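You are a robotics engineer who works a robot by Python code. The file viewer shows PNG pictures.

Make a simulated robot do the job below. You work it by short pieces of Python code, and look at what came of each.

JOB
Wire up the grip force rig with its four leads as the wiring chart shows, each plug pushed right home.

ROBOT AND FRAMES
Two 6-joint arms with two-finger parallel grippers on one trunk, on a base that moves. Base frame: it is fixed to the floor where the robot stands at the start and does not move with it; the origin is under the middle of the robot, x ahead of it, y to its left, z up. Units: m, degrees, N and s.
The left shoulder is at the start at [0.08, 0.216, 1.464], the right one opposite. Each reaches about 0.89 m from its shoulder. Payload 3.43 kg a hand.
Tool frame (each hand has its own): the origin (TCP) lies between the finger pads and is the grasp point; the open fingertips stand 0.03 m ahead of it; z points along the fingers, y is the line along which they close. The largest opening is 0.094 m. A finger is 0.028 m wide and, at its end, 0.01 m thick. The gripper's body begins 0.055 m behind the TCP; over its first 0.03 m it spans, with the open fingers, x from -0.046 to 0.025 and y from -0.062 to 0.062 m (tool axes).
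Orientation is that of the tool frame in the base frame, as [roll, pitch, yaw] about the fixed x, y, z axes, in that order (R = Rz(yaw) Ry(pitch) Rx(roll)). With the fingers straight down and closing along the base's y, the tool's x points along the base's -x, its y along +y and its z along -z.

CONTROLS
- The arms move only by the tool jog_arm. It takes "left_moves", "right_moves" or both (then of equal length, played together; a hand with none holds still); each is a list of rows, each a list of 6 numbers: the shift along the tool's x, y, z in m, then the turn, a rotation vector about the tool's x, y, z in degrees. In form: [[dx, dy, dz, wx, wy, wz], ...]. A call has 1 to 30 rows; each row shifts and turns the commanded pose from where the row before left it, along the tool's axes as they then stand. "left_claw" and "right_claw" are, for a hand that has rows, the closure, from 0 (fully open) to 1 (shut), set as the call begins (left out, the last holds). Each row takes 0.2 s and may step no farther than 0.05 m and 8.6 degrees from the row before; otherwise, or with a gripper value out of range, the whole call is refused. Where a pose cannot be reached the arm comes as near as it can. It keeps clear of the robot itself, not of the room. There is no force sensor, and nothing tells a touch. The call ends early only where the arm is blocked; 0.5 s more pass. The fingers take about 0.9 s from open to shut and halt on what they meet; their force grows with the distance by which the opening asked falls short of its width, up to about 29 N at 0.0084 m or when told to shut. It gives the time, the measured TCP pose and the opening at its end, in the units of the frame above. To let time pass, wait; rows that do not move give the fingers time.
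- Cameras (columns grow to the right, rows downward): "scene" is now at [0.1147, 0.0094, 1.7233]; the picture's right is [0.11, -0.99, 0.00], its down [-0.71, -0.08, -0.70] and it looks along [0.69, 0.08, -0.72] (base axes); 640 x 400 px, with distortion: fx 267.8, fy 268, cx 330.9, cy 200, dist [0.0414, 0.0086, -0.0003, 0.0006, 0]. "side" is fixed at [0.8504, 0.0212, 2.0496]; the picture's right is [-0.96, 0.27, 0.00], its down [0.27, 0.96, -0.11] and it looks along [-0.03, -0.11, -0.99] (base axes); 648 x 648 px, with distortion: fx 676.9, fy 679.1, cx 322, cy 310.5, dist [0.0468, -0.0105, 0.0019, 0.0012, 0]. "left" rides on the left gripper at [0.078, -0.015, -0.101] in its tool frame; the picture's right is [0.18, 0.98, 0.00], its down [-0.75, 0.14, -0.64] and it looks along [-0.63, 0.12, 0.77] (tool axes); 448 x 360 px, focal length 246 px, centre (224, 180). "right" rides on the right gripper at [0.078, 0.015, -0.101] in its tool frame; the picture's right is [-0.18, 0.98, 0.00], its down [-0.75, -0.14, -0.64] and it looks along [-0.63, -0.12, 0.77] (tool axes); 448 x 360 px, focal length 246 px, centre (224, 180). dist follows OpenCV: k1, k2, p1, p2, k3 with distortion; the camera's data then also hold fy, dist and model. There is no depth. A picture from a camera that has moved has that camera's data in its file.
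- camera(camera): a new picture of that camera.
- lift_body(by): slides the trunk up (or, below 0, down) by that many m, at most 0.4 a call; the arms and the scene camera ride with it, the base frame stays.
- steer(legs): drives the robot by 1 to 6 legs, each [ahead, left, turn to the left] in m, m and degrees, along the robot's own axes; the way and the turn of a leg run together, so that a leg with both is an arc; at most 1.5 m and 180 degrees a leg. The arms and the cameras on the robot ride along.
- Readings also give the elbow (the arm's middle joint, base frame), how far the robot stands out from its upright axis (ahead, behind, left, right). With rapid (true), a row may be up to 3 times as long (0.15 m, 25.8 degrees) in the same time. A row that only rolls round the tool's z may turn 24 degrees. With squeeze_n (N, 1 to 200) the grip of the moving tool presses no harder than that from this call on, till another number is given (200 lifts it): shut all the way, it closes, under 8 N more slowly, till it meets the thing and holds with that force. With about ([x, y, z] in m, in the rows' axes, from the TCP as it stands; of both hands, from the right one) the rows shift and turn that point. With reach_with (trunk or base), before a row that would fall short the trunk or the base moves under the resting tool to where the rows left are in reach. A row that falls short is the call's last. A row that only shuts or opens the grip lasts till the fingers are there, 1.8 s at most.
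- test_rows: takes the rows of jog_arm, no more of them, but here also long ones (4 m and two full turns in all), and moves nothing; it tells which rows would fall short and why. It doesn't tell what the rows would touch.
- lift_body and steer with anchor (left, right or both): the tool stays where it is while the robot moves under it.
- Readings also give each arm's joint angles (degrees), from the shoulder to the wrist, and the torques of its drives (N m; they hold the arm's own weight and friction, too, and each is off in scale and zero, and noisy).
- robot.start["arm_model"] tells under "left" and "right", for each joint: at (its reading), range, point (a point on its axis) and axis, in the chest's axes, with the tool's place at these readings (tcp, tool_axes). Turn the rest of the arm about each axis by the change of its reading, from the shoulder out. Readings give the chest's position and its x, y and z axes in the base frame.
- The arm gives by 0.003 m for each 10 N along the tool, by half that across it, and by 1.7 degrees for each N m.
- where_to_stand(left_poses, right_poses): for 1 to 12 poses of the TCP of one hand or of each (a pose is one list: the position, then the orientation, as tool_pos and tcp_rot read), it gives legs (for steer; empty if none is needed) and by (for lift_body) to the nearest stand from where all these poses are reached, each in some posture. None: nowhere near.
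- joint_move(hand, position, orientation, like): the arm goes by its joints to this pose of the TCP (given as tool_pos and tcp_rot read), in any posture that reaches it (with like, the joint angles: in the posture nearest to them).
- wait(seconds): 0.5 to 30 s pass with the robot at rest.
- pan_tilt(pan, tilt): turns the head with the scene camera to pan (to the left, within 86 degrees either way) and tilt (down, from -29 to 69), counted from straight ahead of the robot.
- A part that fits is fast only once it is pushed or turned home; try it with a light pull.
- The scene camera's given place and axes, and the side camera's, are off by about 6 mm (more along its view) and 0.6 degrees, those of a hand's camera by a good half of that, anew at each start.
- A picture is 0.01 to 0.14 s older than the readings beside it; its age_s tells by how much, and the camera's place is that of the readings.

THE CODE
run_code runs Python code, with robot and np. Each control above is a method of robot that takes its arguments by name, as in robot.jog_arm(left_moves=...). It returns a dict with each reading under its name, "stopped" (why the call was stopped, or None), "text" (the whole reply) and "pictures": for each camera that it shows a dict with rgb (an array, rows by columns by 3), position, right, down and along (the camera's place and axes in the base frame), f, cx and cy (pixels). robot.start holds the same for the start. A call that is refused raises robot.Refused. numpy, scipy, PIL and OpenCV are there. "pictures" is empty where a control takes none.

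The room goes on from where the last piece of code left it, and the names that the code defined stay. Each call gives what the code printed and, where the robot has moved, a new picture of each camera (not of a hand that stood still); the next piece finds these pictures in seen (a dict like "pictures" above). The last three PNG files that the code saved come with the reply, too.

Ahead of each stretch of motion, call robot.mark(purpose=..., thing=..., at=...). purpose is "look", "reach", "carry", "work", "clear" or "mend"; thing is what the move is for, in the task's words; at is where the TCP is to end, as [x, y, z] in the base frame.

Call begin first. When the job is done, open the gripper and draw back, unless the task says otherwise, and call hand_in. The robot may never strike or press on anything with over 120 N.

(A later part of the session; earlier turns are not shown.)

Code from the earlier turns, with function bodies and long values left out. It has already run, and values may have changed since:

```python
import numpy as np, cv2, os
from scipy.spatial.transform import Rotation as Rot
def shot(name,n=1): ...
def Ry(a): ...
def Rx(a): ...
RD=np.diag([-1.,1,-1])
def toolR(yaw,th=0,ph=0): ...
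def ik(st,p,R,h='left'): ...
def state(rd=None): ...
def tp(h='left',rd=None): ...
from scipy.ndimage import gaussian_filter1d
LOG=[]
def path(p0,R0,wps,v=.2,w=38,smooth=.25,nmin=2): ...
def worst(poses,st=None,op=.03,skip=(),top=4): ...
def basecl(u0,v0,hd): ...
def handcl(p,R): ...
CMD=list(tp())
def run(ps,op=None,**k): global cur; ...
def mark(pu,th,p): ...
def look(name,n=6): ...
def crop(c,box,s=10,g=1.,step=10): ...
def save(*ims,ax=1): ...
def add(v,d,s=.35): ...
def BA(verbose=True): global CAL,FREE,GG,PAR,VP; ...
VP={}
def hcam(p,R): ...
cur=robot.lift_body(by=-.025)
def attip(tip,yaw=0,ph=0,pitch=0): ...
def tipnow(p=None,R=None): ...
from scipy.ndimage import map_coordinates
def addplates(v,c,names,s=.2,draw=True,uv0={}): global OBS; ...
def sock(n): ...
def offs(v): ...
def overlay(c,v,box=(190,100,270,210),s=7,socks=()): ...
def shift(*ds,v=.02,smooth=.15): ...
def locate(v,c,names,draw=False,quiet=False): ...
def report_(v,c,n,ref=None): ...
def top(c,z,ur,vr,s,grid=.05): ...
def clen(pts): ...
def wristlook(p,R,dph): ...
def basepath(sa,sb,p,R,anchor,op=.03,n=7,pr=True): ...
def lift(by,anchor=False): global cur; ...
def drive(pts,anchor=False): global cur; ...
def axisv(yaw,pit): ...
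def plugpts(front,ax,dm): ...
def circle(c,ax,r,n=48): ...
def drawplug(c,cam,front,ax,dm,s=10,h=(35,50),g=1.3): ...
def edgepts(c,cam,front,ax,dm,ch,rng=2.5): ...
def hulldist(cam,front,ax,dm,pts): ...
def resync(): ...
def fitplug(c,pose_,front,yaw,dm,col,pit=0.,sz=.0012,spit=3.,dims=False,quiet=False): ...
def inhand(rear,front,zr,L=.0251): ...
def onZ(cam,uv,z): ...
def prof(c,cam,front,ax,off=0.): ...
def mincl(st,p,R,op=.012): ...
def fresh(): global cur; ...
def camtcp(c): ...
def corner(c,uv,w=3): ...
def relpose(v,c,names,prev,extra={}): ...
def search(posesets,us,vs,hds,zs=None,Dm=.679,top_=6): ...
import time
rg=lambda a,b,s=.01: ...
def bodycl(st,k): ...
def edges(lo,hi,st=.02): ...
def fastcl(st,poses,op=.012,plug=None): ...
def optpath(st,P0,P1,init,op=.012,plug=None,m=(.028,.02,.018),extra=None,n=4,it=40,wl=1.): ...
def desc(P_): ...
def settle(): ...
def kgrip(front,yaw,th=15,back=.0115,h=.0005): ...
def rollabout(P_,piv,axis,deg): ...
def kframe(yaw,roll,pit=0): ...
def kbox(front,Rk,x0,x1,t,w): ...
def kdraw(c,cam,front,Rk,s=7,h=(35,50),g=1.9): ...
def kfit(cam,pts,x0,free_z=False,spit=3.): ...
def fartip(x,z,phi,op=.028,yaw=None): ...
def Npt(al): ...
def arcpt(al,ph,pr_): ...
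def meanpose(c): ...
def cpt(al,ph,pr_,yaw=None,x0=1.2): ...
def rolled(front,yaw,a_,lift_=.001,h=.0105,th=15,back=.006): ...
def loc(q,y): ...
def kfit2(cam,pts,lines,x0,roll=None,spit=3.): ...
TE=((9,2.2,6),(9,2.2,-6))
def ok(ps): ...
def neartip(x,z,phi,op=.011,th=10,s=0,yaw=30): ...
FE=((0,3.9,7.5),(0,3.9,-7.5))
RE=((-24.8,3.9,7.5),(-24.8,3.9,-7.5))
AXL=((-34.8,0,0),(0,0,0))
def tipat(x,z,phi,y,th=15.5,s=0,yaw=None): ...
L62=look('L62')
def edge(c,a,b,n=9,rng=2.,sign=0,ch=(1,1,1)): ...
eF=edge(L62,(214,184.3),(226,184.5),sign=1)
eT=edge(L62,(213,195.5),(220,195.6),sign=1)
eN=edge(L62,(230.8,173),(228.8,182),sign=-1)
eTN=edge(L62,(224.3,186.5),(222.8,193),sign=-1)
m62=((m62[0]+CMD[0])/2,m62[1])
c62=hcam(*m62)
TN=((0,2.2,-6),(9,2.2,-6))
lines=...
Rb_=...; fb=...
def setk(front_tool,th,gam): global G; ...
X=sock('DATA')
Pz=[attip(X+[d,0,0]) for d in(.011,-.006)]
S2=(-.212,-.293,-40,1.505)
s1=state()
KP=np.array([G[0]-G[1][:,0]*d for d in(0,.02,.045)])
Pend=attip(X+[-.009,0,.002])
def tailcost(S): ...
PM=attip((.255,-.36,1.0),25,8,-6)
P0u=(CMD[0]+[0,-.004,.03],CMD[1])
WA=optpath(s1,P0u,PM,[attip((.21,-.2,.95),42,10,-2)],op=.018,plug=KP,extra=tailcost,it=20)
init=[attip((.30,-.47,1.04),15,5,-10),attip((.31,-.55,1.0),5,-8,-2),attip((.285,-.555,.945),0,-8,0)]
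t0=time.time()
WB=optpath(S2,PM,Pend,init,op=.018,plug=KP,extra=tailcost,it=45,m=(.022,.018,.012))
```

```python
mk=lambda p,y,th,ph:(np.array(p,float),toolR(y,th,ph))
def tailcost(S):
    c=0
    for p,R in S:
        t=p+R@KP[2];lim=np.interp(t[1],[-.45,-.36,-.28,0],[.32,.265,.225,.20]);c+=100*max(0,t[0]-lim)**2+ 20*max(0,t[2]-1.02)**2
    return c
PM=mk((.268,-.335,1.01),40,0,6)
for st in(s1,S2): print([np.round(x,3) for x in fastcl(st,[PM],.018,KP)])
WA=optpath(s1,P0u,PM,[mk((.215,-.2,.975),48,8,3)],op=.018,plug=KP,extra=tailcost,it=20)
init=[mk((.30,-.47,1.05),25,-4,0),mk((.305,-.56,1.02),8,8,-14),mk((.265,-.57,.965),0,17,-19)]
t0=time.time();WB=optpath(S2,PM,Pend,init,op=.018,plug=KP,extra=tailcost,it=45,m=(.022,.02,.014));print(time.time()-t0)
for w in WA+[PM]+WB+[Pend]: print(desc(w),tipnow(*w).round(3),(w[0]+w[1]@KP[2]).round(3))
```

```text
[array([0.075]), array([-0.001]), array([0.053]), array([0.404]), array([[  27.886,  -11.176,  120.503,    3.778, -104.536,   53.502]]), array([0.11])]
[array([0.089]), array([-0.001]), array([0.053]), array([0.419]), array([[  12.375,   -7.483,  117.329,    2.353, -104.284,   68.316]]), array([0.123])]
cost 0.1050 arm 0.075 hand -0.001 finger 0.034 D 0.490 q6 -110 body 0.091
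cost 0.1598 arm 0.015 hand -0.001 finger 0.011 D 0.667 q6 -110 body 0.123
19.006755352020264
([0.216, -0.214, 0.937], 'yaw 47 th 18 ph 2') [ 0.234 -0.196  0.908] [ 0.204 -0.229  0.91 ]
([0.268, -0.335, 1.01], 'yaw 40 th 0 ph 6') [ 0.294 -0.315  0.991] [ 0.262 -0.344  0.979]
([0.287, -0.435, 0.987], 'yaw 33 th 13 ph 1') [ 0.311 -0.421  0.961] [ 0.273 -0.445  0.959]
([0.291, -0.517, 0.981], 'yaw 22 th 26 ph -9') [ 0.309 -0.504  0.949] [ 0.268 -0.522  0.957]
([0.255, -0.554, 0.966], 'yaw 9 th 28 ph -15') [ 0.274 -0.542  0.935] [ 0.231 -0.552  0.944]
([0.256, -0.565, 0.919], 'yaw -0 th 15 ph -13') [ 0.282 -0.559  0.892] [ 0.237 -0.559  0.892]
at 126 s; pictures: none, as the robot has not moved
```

```python
def dens(pts,st=.01):
    pts=np.array(pts,float);out=[]
    for a,b in zip(pts[:-1],pts[1:]): out+=list(a+np.linspace(0,1,max(2,int(np.linalg.norm(b-a)/st)+1))[:,None]*(b-a))
    return np.array(out)
CAB=dens([(.29,-.222,.89),(.255,-.222,.89),(.238,-.228,.892),(.25,-.27,.905),(.27,-.32,.925),(.29,-.343,.932),(.33,-.375,.933),(.37,-.42,.931),(.385,-.47,.91),(.385,-.55,.87)])
FP=edges((-.014,-.021,0),(.014,.021,.03),.03)
def cabd(p,R,plug=None):
    Q_=p+np.vstack([FP,KP if plug is None else plug])@R.T;return np.sqrt(((Q_[:,None]-CAB[None])**2).sum(2)).min()
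def extra(S): return tailcost(S)+600*sum(max(0,.03-cabd(p,R))**2 for p,R in S)
Sm=(s1[0],s1[1],s1[2],s1[3])
init=[mk((.2,-.19,.96),48,14,2),mk((.26,-.32,1.0),42,6,4),mk((.287,-.435,1.0),33,11,1),mk((.291,-.517,.985),22,24,-9),mk((.255,-.554,.966),9,26,-15)]
S2b=S2
_bodycl=bodycl
def bodycl(st,k): return _bodycl(st,k) if k['w'][1]<-.25 else .2
t0=time.time();WW=optpath(S2,P0u,Pend,init,op=.018,plug=KP,extra=extra,it=40,m=(.022,.02,.014));print(time.time()-t0)
bodycl=_bodycl
for w in WW+[Pend]:
    print(desc(w),tipnow(*w).round(3),round(cabd(*w),3),[[round(float(x[0]),3) for x in fastcl(st,[w],.018,KP)[:2]]+[round(ik(st,*w)['q'][4]),round(bodycl(st,ik(st,*w)),3)] for st in(s1,S2)])
```

```text
cost 0.3504 arm 0.015 hand 0.022 finger 0.011 D 0.668 q6 -109 body 0.125
35.4612238407135
([0.179, -0.2, 0.921], 'yaw 49 th 21 ph -1') [ 0.194 -0.181  0.891] 0.045 [[0.109, 0.057, -110, np.float64(0.083)], [0.109, 0.057, -106, np.float64(0.071)]]
([0.204, -0.297, 0.928], 'yaw 42 th 27 ph -3') [ 0.218 -0.281  0.896] 0.034 [[0.08, 0.036, -113, np.float64(0.111)], [0.08, 0.036, -109, np.float64(0.116)]]
([0.233, -0.384, 0.931], 'yaw 35 th 33 ph -4') [ 0.245 -0.373  0.896] 0.057 [[0.051, 0.025, -114, np.float64(0.147)], [0.078, 0.025, -108, np.float64(0.15)]]
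([0.256, -0.457, 0.936], 'yaw 24 th 40 ph -7') [ 0.266 -0.448  0.901] 0.091 [[0.008, 0.022, -115, np.float64(0.194)], [0.041, 0.022, -109, np.float64(0.207)]]
([0.26, -0.519, 0.939], 'yaw 10 th 38 ph -11') [ 0.272 -0.51   0.904] 0.113 [[-0.01, 0.026, -114, np.float64(0.223)], [0.03, 0.026, -104, np.float64(0.259)]]
([0.256, -0.565, 0.919], 'yaw -0 th 15 ph -13') [ 0.282 -0.559  0.892] 0.105 [[-0.019, 0.03, -103, np.float64(0.189)], [0.015, 0.03, -94, np.float64(0.236)]]
at 126 s; pictures: none, as the robot has not moved
```

```python
PM=mk((.202,-.295,.925),41,24,-3)
for st in(s1,S2): print([np.round(x,3) for x in fastcl(st,[PM],.018,KP)],cabd(*PM))
P0u=(CMD[0]+[.003,-.012,.018],CMD[1])
WA=optpath(s1,P0u,PM,[mk((.185,-.2,.915),48,21,-1)],op=.018,plug=KP,extra=extra,it=20)
psA=path(*CMD,[P0u]+WA+[PM],v=.16,w=34);worst(psA,op=.018)
print([round(bodycl(s1,ik(s1,*q)),3) for q in psA],[round(cabd(*q),3) for q in psA]);ok(psA)
basepath(s1,S2,*PM,True,op=.018)
WB=optpath(S2,PM,Pend,WW[2:],op=.018,plug=KP,extra=extra,it=25,m=(.024,.022,.014))
for w in WA+[PM]+WB: print(desc(w),tipnow(*w).round(3))
```

```text
[array([0.083]), array([0.04]), array([0.04]), array([0.489]), array([[  42.502,  -10.451,  101.485,   13.502, -111.31 ,   42.092]]), array([0.106])] 0.035371565572867116
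[array([0.083]), array([0.04]), array([0.04]), array([0.49]), array([[  26.403,  -10.012,  101.336,   18.545, -107.195,   58.274]]), array([0.114])] 0.035371565572867116
cost 0.0606 arm 0.083 hand 0.040 finger 0.018 D 0.500 q6 -111 body 0.092
n 9 Dmax 0.510 qmin [  43.  -12.   96.    3. -111.   11.] qmax [  86.   -9.  102.   14. -102.   42.]
   [('finger', 'table', 0.0063, 0), ('block', 'bar', 0.0399, 8), ('block', 'box', 0.0409, 8), ('body', 'box', 0.0412, 5)]
[np.float64(0.103), np.float64(0.096), np.float64(0.092), np.float64(0.091), np.float64(0.091), np.float64(0.093), np.float64(0.098), np.float64(0.104), np.float64(0.106)] [np.float64(0.13), np.float64(0.112), np.float64(0.085), np.float64(0.061), np.float64(0.037), np.float64(0.029), np.float64(0.031), np.float64(0.034), np.float64(0.035)]
every row is in reach
anchor [ 0.202 -0.295  0.925] worst (0.0398, 'finger', 'table') Dmax 0.49 q6 -111 leg 0.033 rod 0.058
cost 0.1455 arm 0.015 hand 0.022 finger 0.011 D 0.671 q6 -109 body 0.114
([0.182, -0.189, 0.902], 'yaw 49 th 22 ph 1') [ 0.198 -0.172  0.872]
([0.202, -0.295, 0.925], 'yaw 41 th 24 ph -3') [ 0.218 -0.279  0.894]
([0.233, -0.381, 0.927], 'yaw 34 th 33 ph -4') [ 0.246 -0.369  0.893]
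([0.258, -0.459, 0.937], 'yaw 24 th 40 ph -7') [ 0.267 -0.45   0.902]
([0.26, -0.518, 0.94], 'yaw 9 th 38 ph -11') [ 0.273 -0.509  0.905]
at 126 s; pictures: scene, side
```

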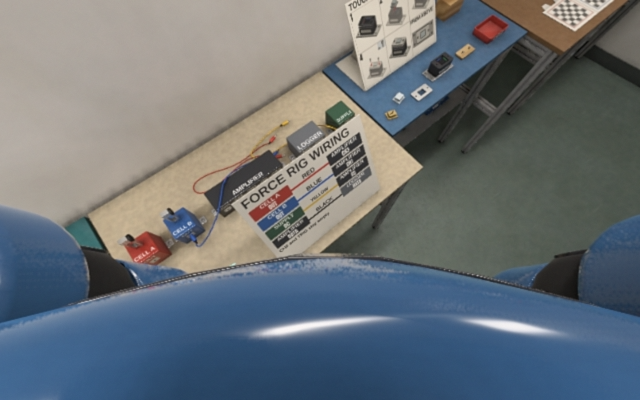

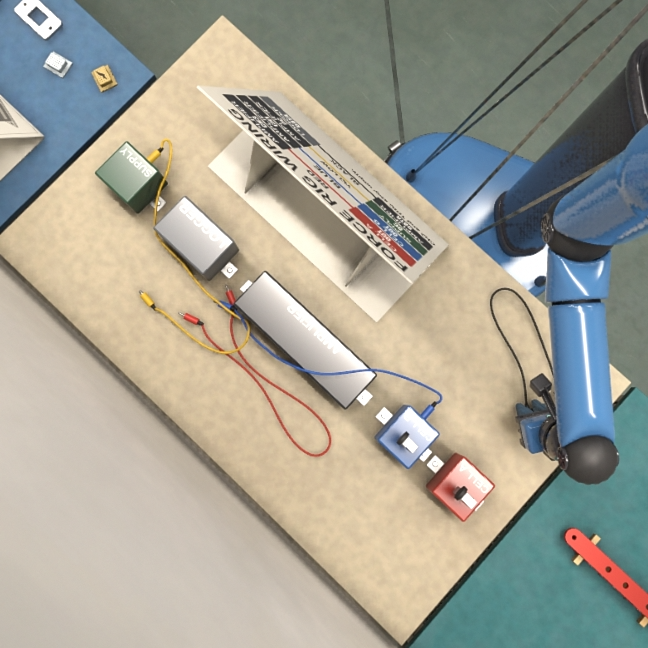

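```python
mark('carry','black lead plug to AMPLIFIER DATA',attip(X+[.009,0,0])[0])
run(psA)
drive([S2[:3]],anchor=True)
L63=look('L63');resync()
save(crop(L63,(0,0,448,360),2,1.2,step=50),crop(L63,(190,95,265,205),6,2.2,step=5))
```

```text
t 128.0 cmd [ 0.202 -0.295  0.925] meas-cmd mm [-1.4 -0.5  0.4] rot [ 0.12  0.02 -0.08] open 0.0173 
 q [42.6, -10.3, 0.0, 101.6, 13.4, -111.6, 42.0] tq [-0.24, 4.39, -3.11, 9.76, 0.64, -0.28, 0.13] st [ -0.2177  -0.372  -40.2866   1.5064]
drive t 130.1 None [ -0.2129  -0.2924 -40.0314   1.5056] [-0.837, 0.003] meas-cmd [-1.8 -0.8  0.4] [ 0.12 -0.11  0.16]
fk-cmd [-0.   1.4  0.6] meas-cmd [-1.8 -0.8  0.4]
at 130 s; pictures: scene, right, left, side, p102.png
```

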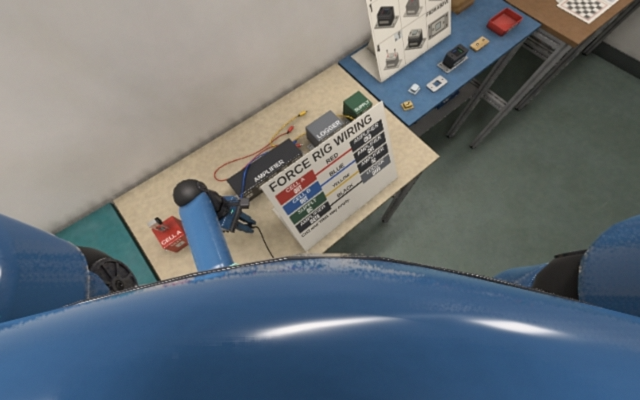

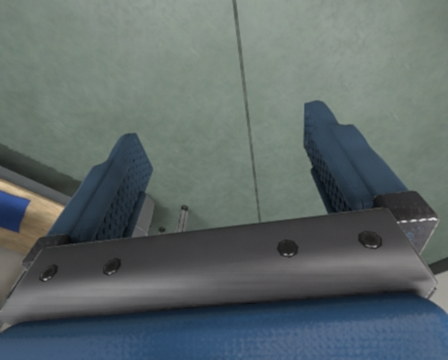

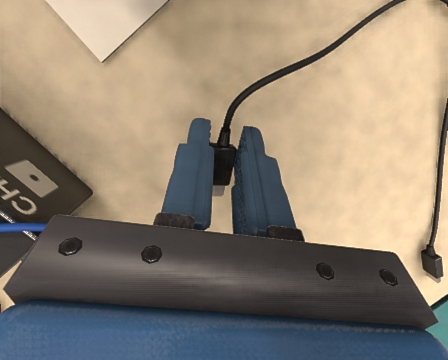

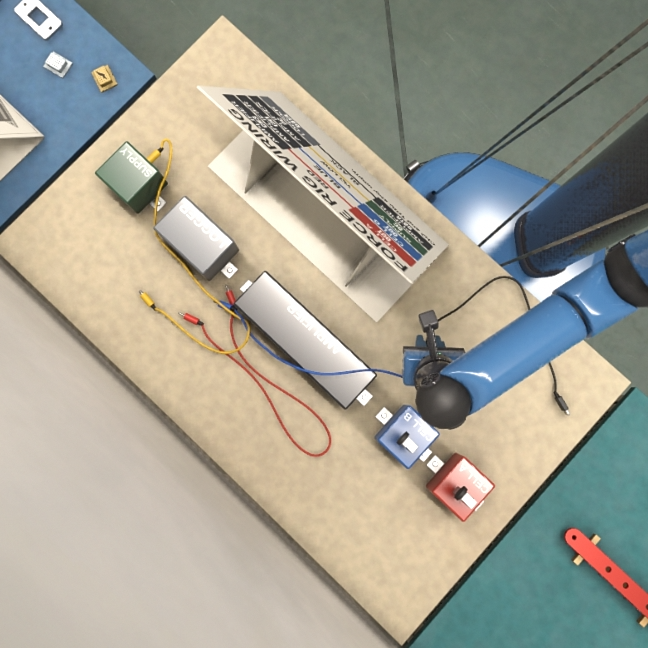

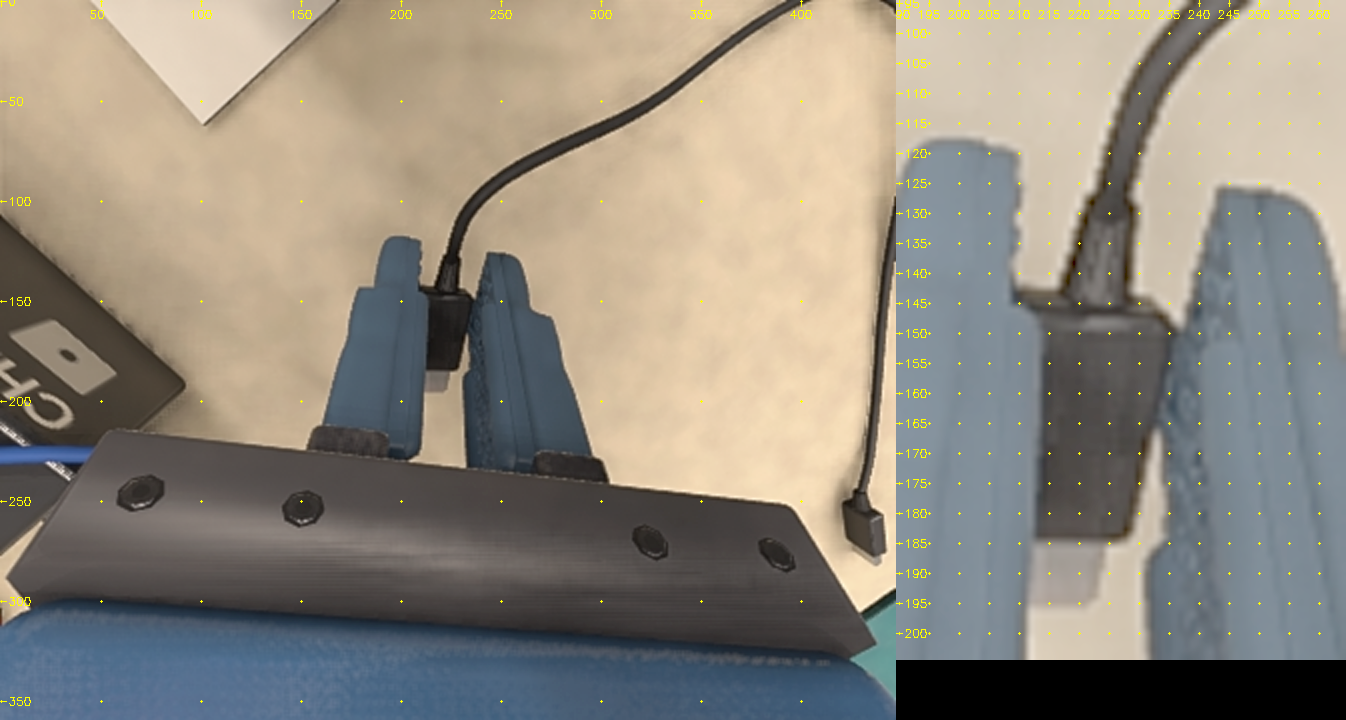

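```python
CMD[0]=CMD[0]+[-.001,0,.0004]
psB=path(*CMD,WB+[Pend],v=.14,w=32);worst(psB,op=.018)
a_,h_,f_,D_,q_,b_=fastcl(state(),psB,.018,KP);print(a_.round(3),h_.round(3),f_.round(3),D_.round(3),[round(cabd(*q),3) for q in psB])
ok(psB+[attip(X+[.018,0,0])])
```

```text
n 15 Dmax 0.669 qmin [ -13.   -9.   37.    4. -109.   53.] qmax [ 25.  36. 100.  29. -93.  63.]
   [('finger', 'box', 0.0094, 7), ('fore', 'chart', 0.0158, 14), ('block', 'box', 0.0225, 5), ('body', 'box', 0.0286, 4)]
[0.082 0.077 0.079 0.082 0.069 0.056 0.043 0.029 0.023 0.029 0.029 0.025 0.021 0.017 0.016] [0.04  0.035 0.028 0.024 0.023 0.022 0.023 0.024 0.025 0.027 0.028 0.029 0.031 0.031 0.03 ] [0.04  0.04  0.041 0.032 0.023 0.017 0.014 0.014 0.015 0.015 0.013 0.013 0.011 0.009 0.009] [0.494 0.507 0.526 0.546 0.569 0.591 0.615 0.636 0.655 0.667 0.669 0.668 0.667 0.667 0.668] [np.float64(0.037), np.float64(0.038), np.float64(0.045), np.float64(0.051), np.float64(0.061), np.float64(0.072), np.float64(0.087), np.float64(0.102), np.float64(0.114), np.float64(0.112), np.float64(0.11), np.float64(0.108), np.float64(0.107), np.float64(0.106), np.float64(0.105)]
every row is in reach
at 130 s; pictures: scene, side
```

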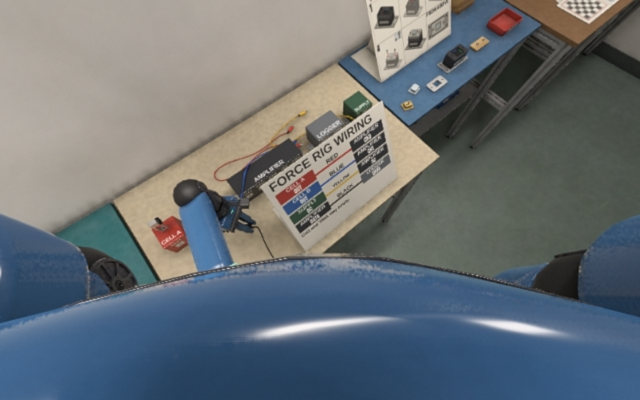

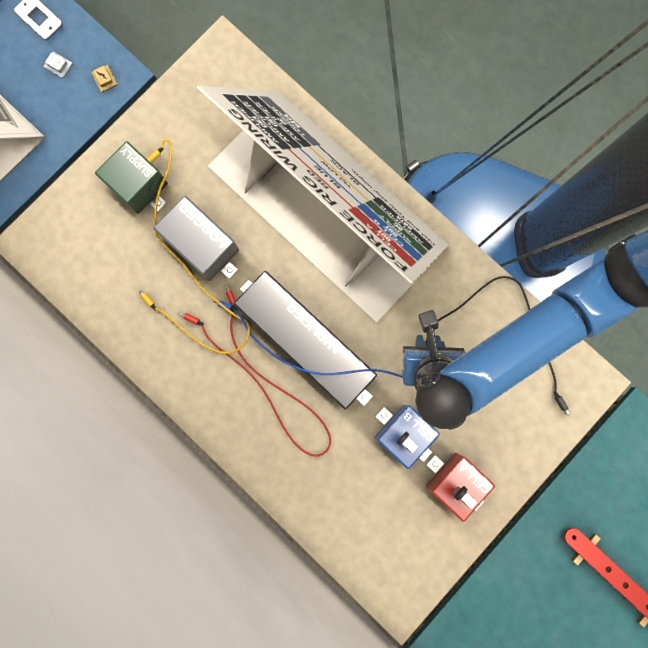

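```python
run(psB)
L64=look('L64');resync()
VP['L64']=meanpose(L64)
save(crop(L64,(0,0,448,360),2,1.3,step=50),overlay(L64,'L64',box=(185,110,265,230),s=6,socks=['DATA']))
```

```text
t 134.0 cmd [ 0.2557 -0.5652  0.9187] meas-cmd mm [ 1.4 -0.3 -1.3] rot [ 0.05 -0.09  0.06] open 0.0173 
 q [-12.9, 35.9, 0.0, 38.2, 4.1, -93.5, 54.4] tq [-0.29, 14.64, -2.58, 8.61, 0.44, -0.35, 0.15] st [ -0.2134  -0.2948 -40.0314   1.5053]
fk-cmd [ 2.8  2.8 -0. ] meas-cmd [ 1.4 -0.3 -1.3]
at 134 s; pictures: scene, left, side, p103.png
```

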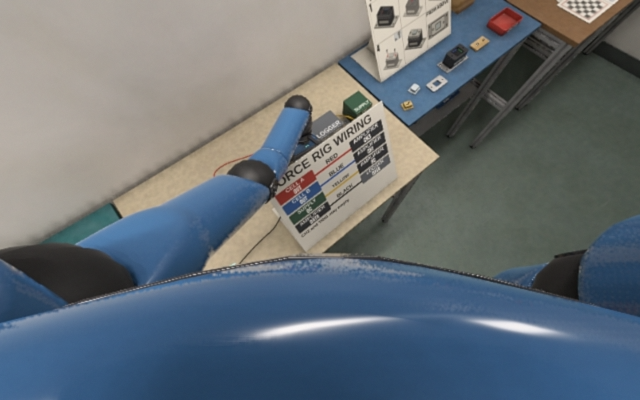

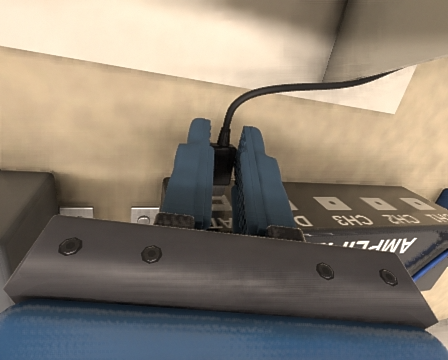

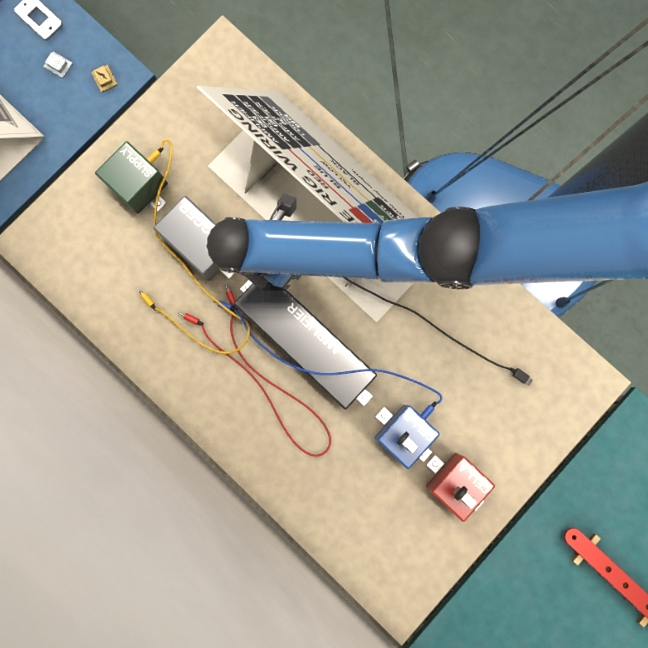

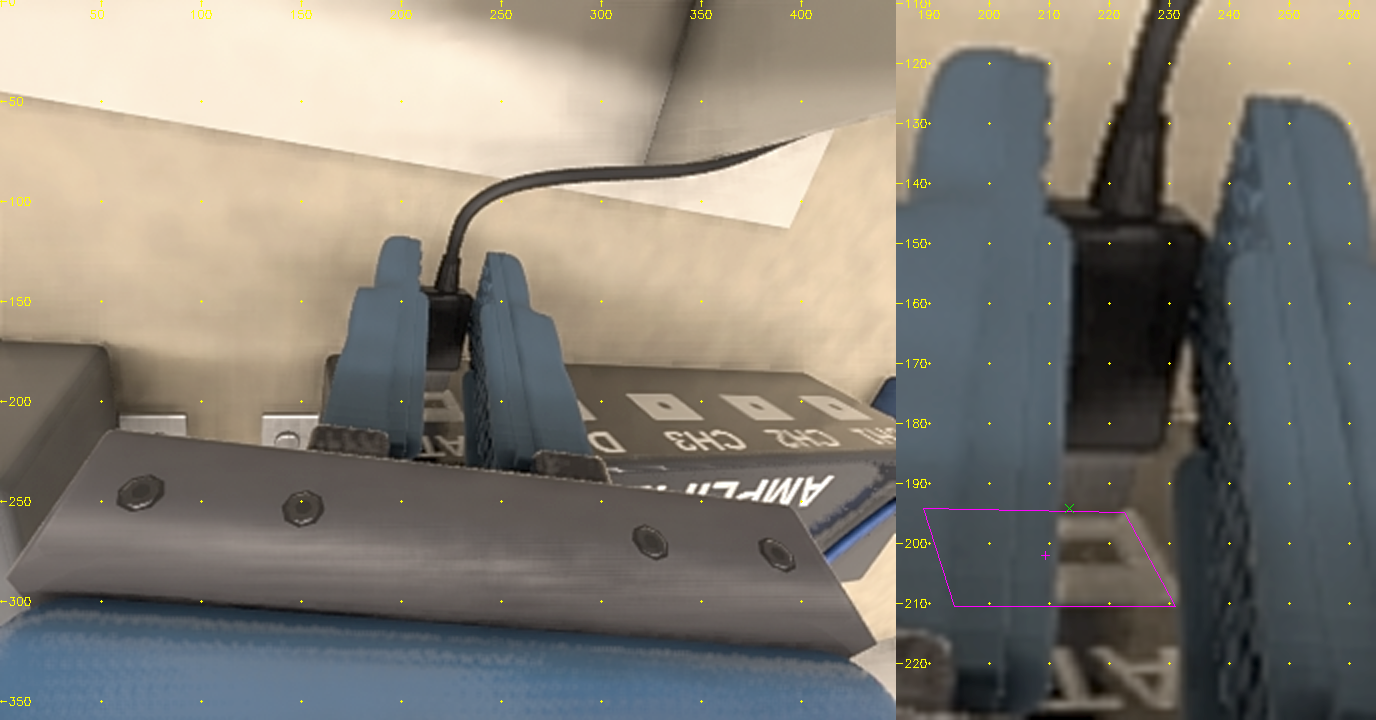

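```python
settle();L64['cmd']=tuple(CMD)
m=meanpose(L64);VP['L64']=m
addplates('L64',L64,['CH3','CH2','CH1'])
add('L64',{'cb':corner(L64,(393.5,113.5))},.5)
eB=edge(L64,(225.2,196.5),(229.5,205.5),rng=2);eT=edge(L64,(214,210.4),(227,210.4),rng=2);print(eB.round(1).tolist(),eT.round(1).tolist())
k1_,k0_=np.polyfit(eB[:,1],eB[:,0],1);yt=np.polyval(np.polyfit(*eT.T,1),231);print('TL',k1_*yt+k0_,yt)
add('L64',{'DATA.TL':(k1_*yt+k0_,yt)},.3)
BA(False)
print(((VP['L64'][0]-CMD[0])*1000).round(2),Rot.from_matrix(VP['L64'][1]@CMD[1].T).as_rotvec(degrees=True).round(2));report_('L64',L64,'DATA')
save(overlay(L64,'L64',box=(185,150,265,230),s=9,socks=['DATA']))
D17=shot('side',8);save(crop(D17,(490,350,550,400),14,1.5))
```

```text
fk-cmd [ 2.8  2.8 -0. ] meas-cmd [ 1.9  2.1 -1.3]
L64 CH3 [24, 24, 24, 24]; L64 CH2 [24, 24, 24, 24]; L64 CH1 [24, 24, 24, 24]; 
[[225.5, 196.3], [226.0, 197.5], [226.6, 198.6], [227.3, 199.6], [227.8, 200.8], [228.6, 201.8], [229.1, 202.9], [229.6, 204.1], [230.3, 205.1]] [[214.0, 210.4], [215.6, 210.4], [217.2, 210.4], [218.9, 210.3], [220.5, 210.3], [222.1, 210.3], [223.8, 210.2], [225.4, 210.5], [227.0, 210.4]]
TL 233.159418636612 210.32908594187438
[ 2.25  1.36 -0.18] [ 0.23 -0.09  0.05]
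tip-socket mm [-7.18 -0.56  1.84]  cmd tip-socket [-9.5 -2.1  2. ]
at 134 s; pictures: p104.png, p105.png, p106.png
```

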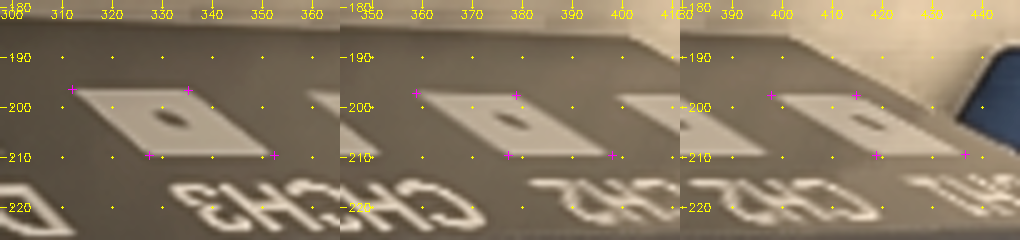

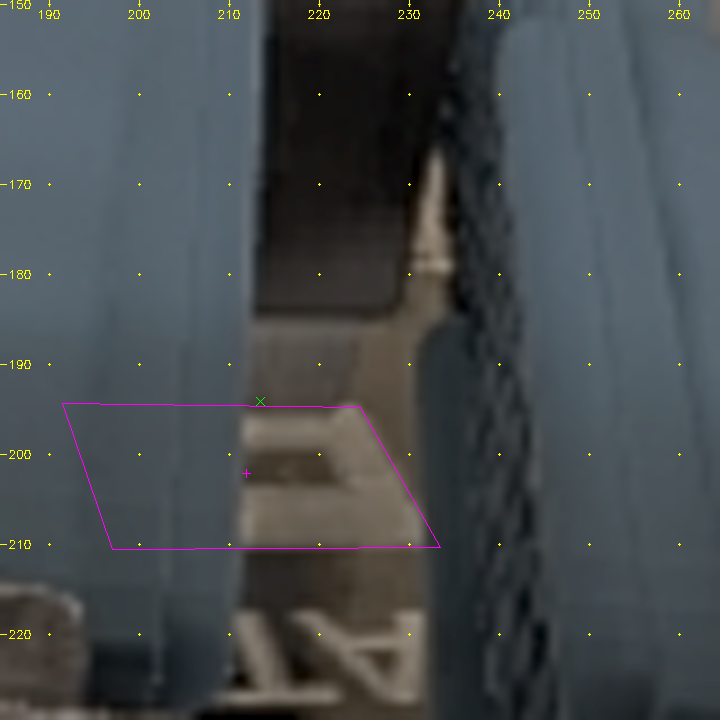

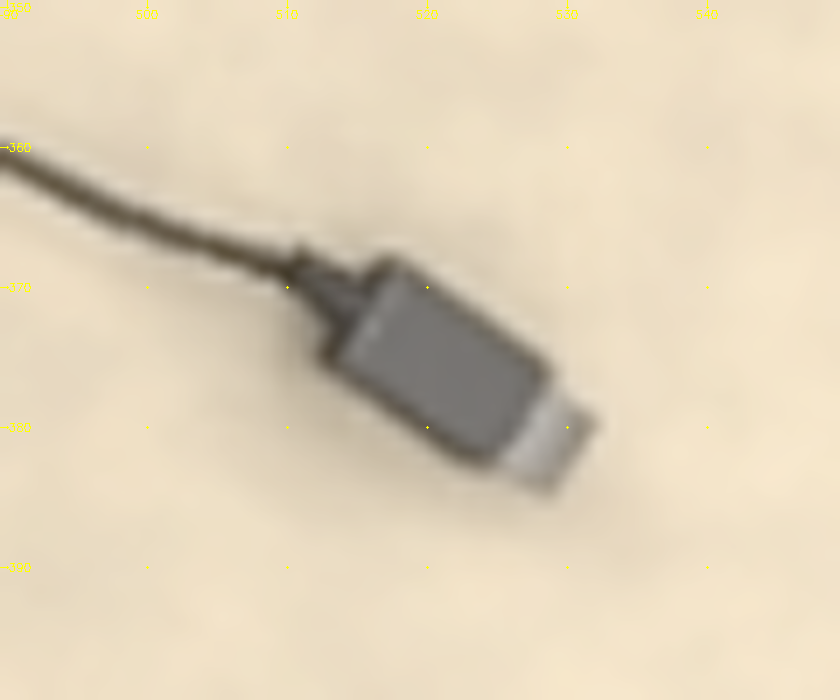

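```python
X=sock('DATA');off=tipnow()-tipnow(*VP['L64']);print(off)
mark('work','black lead plug into AMPLIFIER DATA',attip(X+[.009,0,0])[0])
ps=path(*CMD,[attip(X+off+[-.003,0,0]),attip(X+off+[.011,0,0],0,0,-.8)],v=.016,smooth=.12)
if ok(ps):
    run(ps)
    L65=look('L65');resync()
    relpose('L65',L65,['CH3','CH2','CH1'],'L64',{'cb':1});report_('L65',L65,'DATA')
    save(overlay(L65,'L65',box=(185,110,265,230),s=7,socks=['DATA']))
```

```text
[-0.0023 -0.0015  0.0001]
every row is in reach
t 136.0 cmd [ 0.273  -0.567   0.9164] meas-cmd mm [-4.7  4.2 -0.2] rot [0.23 0.93 0.21] open 0.0172 
 q [-11.7, 39.6, 0.0, 30.5, 3.9, -89.9, 53.0] tq [5.54, 19.45, -2.31, 12.83, -2.42, 0.95, 0.22] st [ -0.216   -0.2953 -40.0483   1.5061]
fk-cmd [-2.5  3.3 -1.5] meas-cmd [-4.7  4.2 -0.2]
L65 CH3 [24, 24, 24, 24]; L65 CH2 [24, 24, 24, 24]; L65 CH1 [24, 24, 24, 24]; 
L65 d mm [-0.53 -1.77 -0.91] deg [ 0.33 -0.06  0.07] rms px 0.33
tip-socket mm [ 4.13  0.89 -1.99]  cmd tip-socket [ 8.7 -1.5  0.1]
at 136 s; pictures: scene, left, side, p107.png
```

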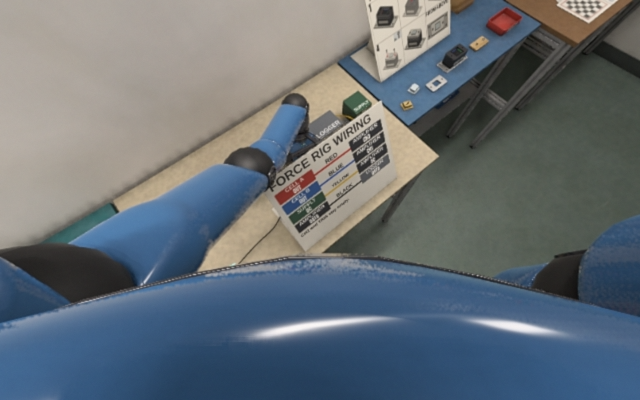

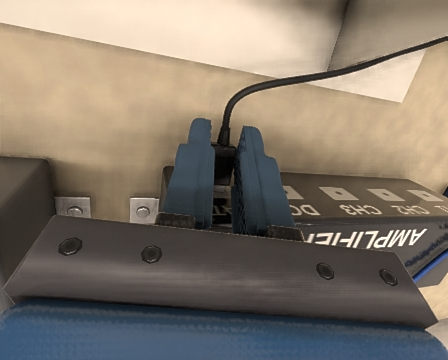

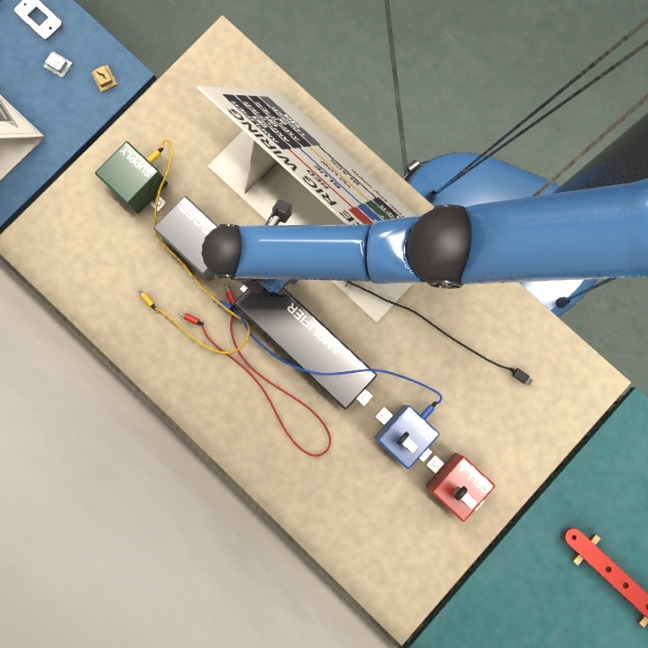

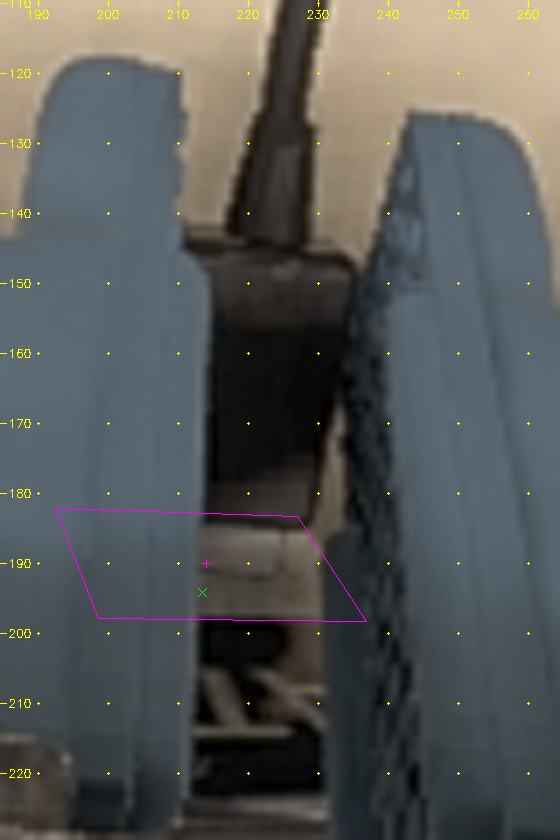

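```python
off2=off+[0,.0005,-.0017]
ps=path(*CMD,[attip(X+off2+[.0115,0,0],0,0,-1),attip(X+off2+[.0175,0,0],0,0,-1.6)],v=.012,smooth=.12)
print(fastcl(state(),ps,.018,KP)[3])
if ok(ps):
    run(ps)
    L66=look('L66');resync()
    relpose('L66',L66,['CH3','CH2','CH1'],'L65',{'cb':1});report_('L66',L66,'DATA')
    save(overlay(L65,'L65',box=(185,110,265,230),s=7,socks=['DATA']),overlay(L66,'L66',box=(185,110,265,230),s=7,socks=['DATA']))
```

```text
[0.6771 0.6776 0.6782 0.6788 0.6791]
every row is in reach
t 137.2 cmd [ 0.2791 -0.5665  0.9144] meas-cmd mm [-9.1  2.6  0.5] rot [0.16 1.32 0.24] open 0.0167 
 q [-11.6, 40.9, 0.0, 27.7, 3.6, -88.3, 52.9] tq [9.14, 20.21, -2.5, 13.01, -3.75, 1.79, 0.18] st [ -0.2175  -0.2951 -40.0483   1.5064]
fk-cmd [-5.8  2.3 -1.1] meas-cmd [-9.1  2.6  0.5]
L66 CH3 [24, 24, 24, 24]; L66 CH2 [24, 24, 24, 24]; L66 CH1 [24, 24, 24, 24]; 
L66 d mm [-1.13 -1.18 -0.19] deg [ 0.59 -0.03 -0.01] rms px 0.36
tip-socket mm [ 6.07  0.72 -2.56]  cmd tip-socket [15.2 -1.  -1.6]
at 137 s; pictures: scene, side, p108.png
```

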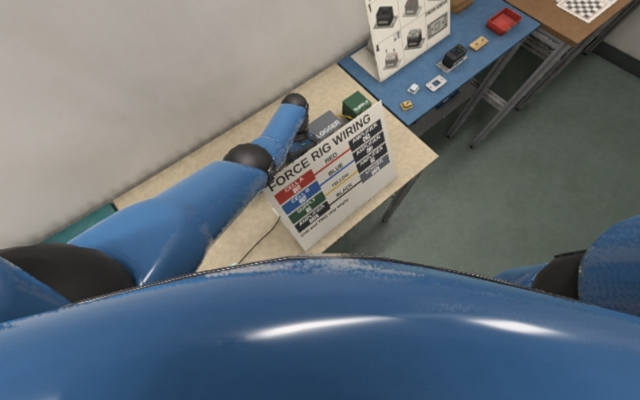

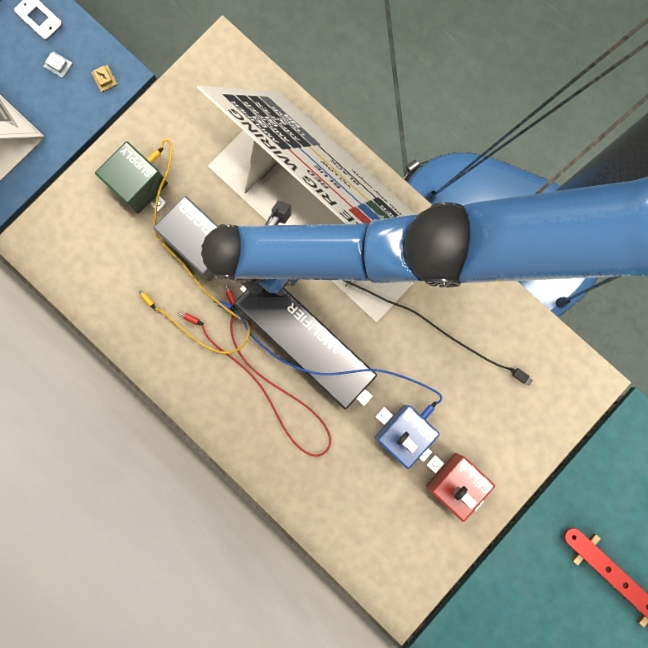

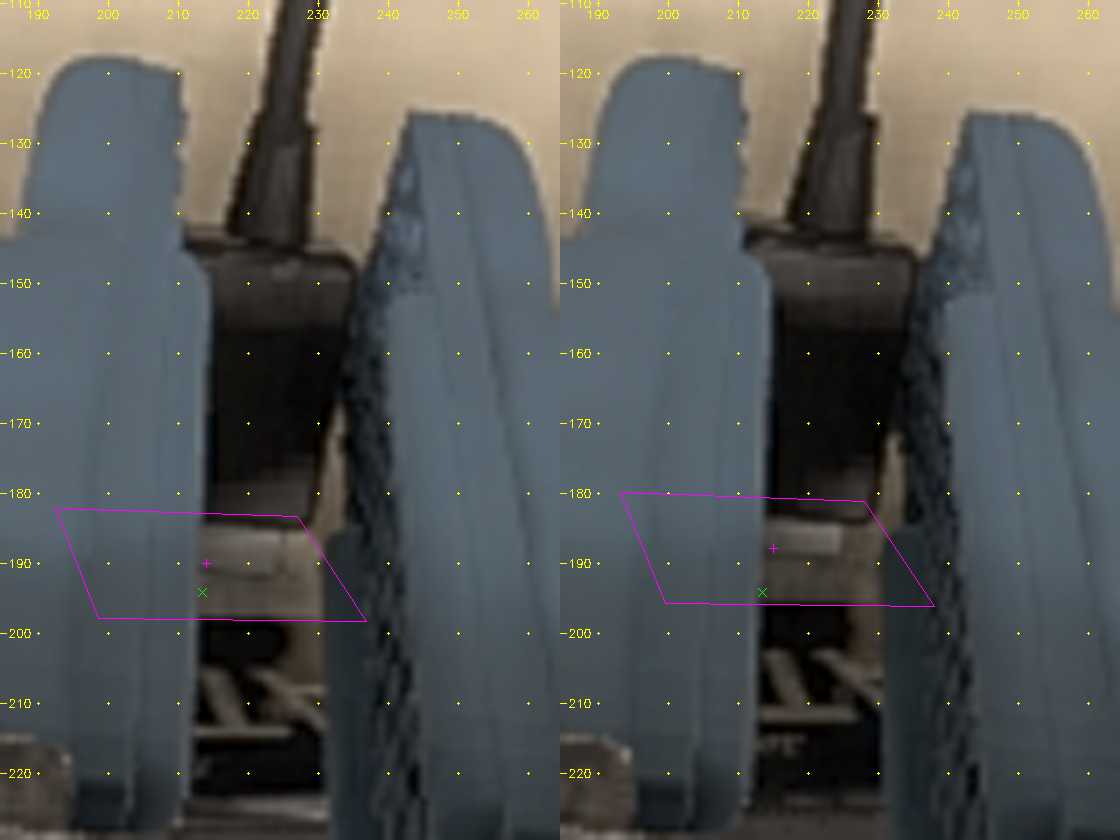

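```python
eF=edge(L66,(215.5,184.2),(226,184.8),sign=1);print('front slope',np.degrees(np.arctan(np.polyfit(*eF.T,1)[0])),eF[4])
eF=edge(L65,(215.5,184.8),(226,185),sign=1);print('front slope',np.degrees(np.arctan(np.polyfit(*eF.T,1)[0])),eF[4])
eF=edge(L64,(215.5,184.8),(226,185),sign=1);print('front slope',np.degrees(np.arctan(np.polyfit(*eF.T,1)[0])),eF[4])
off3=off+[0,.0003,-.0019]
P_=attip(X+off3+[.0062,0,0],0,5,0)
ps=path(*CMD,[attip(X+off3+[.0075,0,0],0,0,-.2),P_],v=.02,w=14,smooth=.12)
print(np.round(fastcl(state(),ps,.018,KP)[0],3),fastcl(state(),ps,.018,KP)[3].round(3))
```

```text
front slope 5.409261586742112 [220.7587 184.3472]
front slope 5.752677149170566 [220.7438 185.2243]
front slope 2.1297851261275214 [220.7473 185.0423]
[0.038 0.036 0.033 0.026 0.018 0.015] [0.68  0.679 0.678 0.674 0.667 0.664]
at 137 s; pictures: none, as the robot has not moved
```

```python
if ok(ps):
    run(ps)
    L67=look('L67');resync()
    relpose('L67',L67,['CH3','CH2','CH1'],'L66',{'cb':1});report_('L67',L67,'DATA')
    save(*[crop(c_,(200,165,245,215),12,2.4,step=5) for c_ in(L65,L66,L67)])
```

```text
every row is in reach
t 138.7 cmd [ 0.2686 -0.5644  0.9154] meas-cmd mm [ 4.   3.8 -0.8] rot [ 0.02 -0.14  0.08] open 0.0167 
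 q [-10.4, 33.7, 0.0, 42.1, 6.4, -91.6, 51.0] tq [-0.44, 13.71, -2.35, 8.57, 0.45, -0.33, 0.13] st [ -0.2131  -0.2953 -40.0257   1.5047]
fk-cmd [ 3.   2.4 -0.2] meas-cmd [ 4.   3.8 -0.8]
L67 CH3 [24, 24, 24, 24]; L67 CH2 [24, 24, 24, 24]; L67 CH1 [24, 24, 0, 0]; 
L67 d mm [-0.46 -1.6   0.05] deg [0.32 0.03 0.14] rms px 0.08
tip-socket mm [ 6.99  0.6  -2.12]  cmd tip-socket [ 3.9 -1.2 -1.8]
at 139 s; pictures: scene, left, side, p109.png
```

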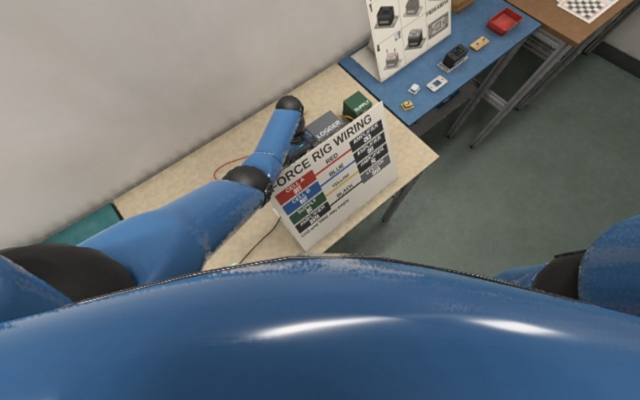

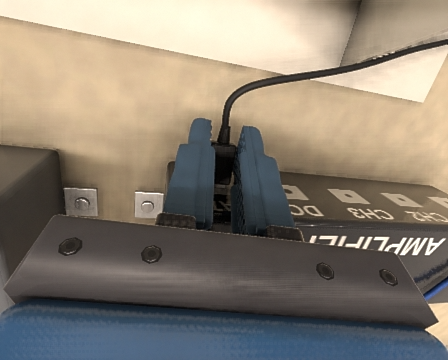

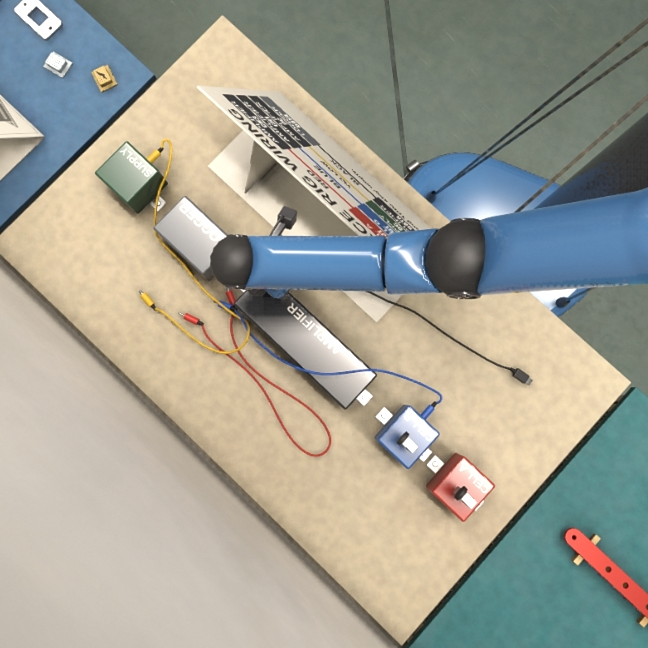

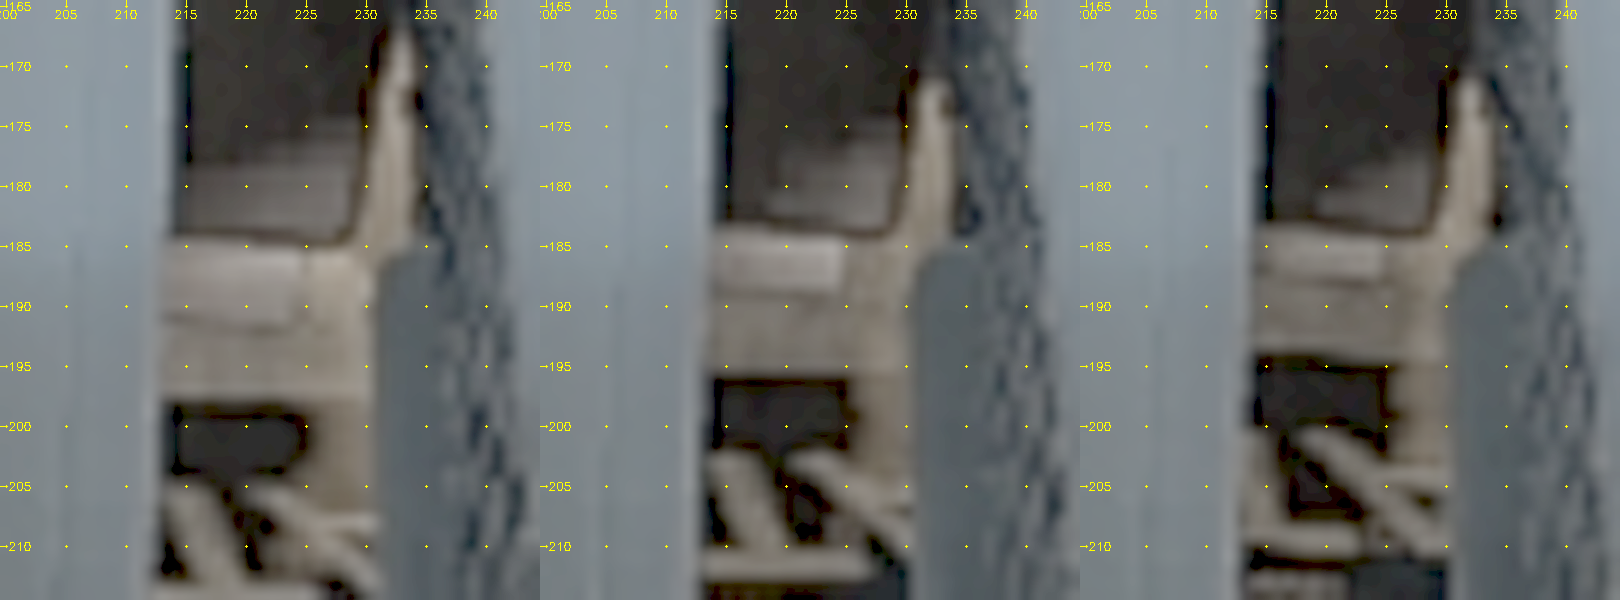

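```python
import inspect
c=look('L68');save(crop(c,(0,0,448,360),2,1.3,50),crop(c,(180,140,300,260),6,1.5,10))
print(CMD[0],G,state(),cur['left_joint torques'])
print((tipnow()-sock('DATA'))*1000)
```

```text
[ 0.2686 -0.5644  0.9154] (array([-0.0328,  0.    ,  0.0195]), array([[-0.9659, -0.0595,  0.2519],
       [ 0.    ,  0.9732,  0.23  ],
       [-0.2588,  0.2222, -0.94  ]])) (np.float64(-0.21309780673539422), np.float64(-0.2952953199444228), np.float64(-40.02568797212981), np.float64(1.5047)) [-0.44, 13.71, -2.35, 8.57, 0.45, -0.33, 0.13]
[ 3.918  -1.1908 -1.787 ]
at 139 s; pictures: p110.png
```

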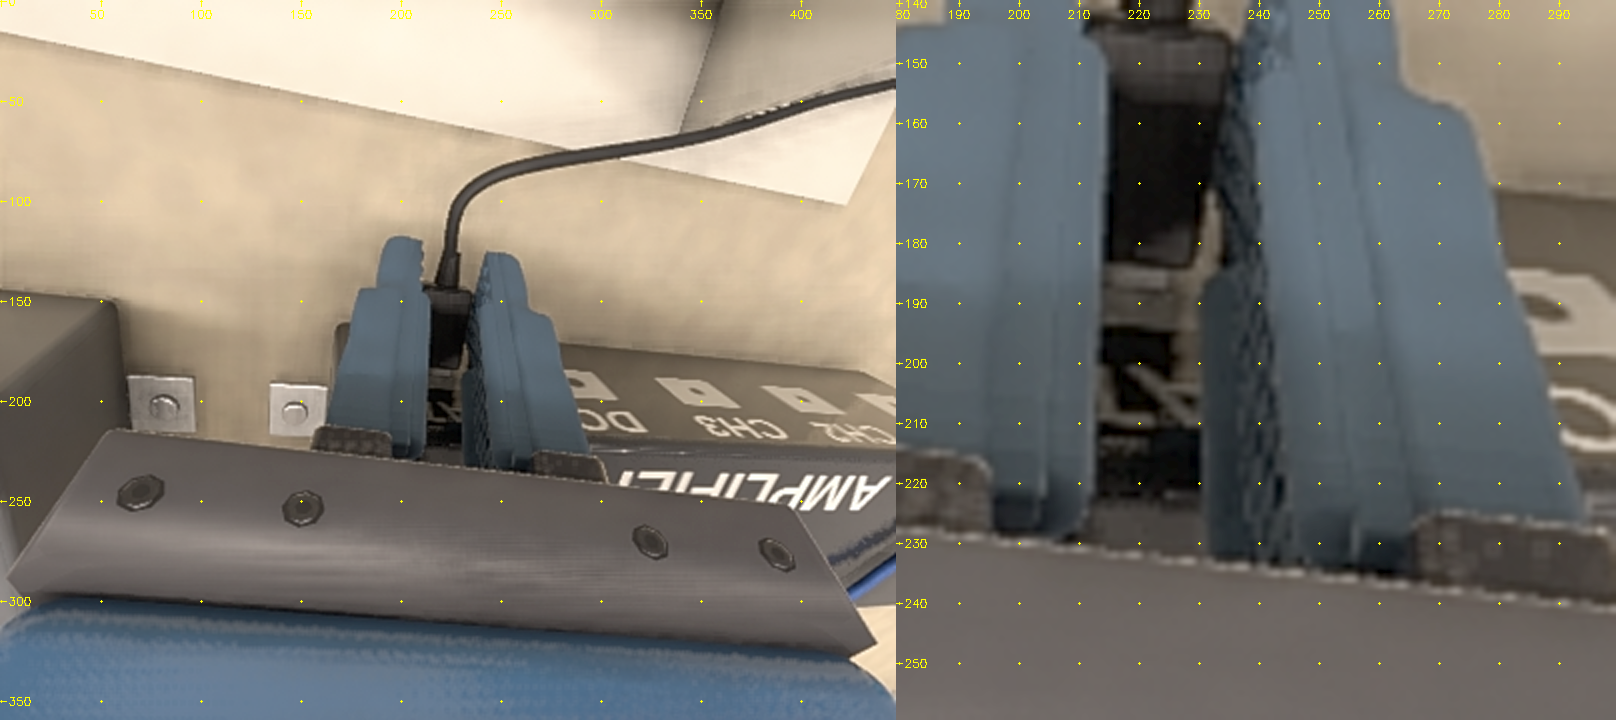

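```python
X=sock('DATA')
for p,R,rd in LOG[-8:]:
    pm,Rm=tp('left',rd)
    print(rd['t'],'cmd tip',((tipnow(p,R)-X)*1000).round(1),'meas tip',((tipnow(pm,Rm)-X)*1000).round(1),'rot',Rot.from_matrix(Rm@R.T).as_rotvec(degrees=True).round(2),'cmdR',Rot.from_matrix(R@G[1]).as_rotvec(degrees=True).round(1),rd['left_joint torques'])
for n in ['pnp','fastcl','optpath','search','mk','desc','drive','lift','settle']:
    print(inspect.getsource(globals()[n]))
```

```text
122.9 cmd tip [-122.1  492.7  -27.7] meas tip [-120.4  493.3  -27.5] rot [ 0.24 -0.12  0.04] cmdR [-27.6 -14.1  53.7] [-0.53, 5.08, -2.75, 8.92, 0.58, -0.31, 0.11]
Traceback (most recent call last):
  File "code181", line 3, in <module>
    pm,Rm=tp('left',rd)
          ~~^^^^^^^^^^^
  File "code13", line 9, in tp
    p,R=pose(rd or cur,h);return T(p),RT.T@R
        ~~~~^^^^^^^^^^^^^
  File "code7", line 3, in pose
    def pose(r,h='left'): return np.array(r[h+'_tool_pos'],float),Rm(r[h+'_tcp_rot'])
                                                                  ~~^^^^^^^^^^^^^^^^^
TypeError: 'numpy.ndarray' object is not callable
at 139 s; pictures: none, as the robot has not moved
```

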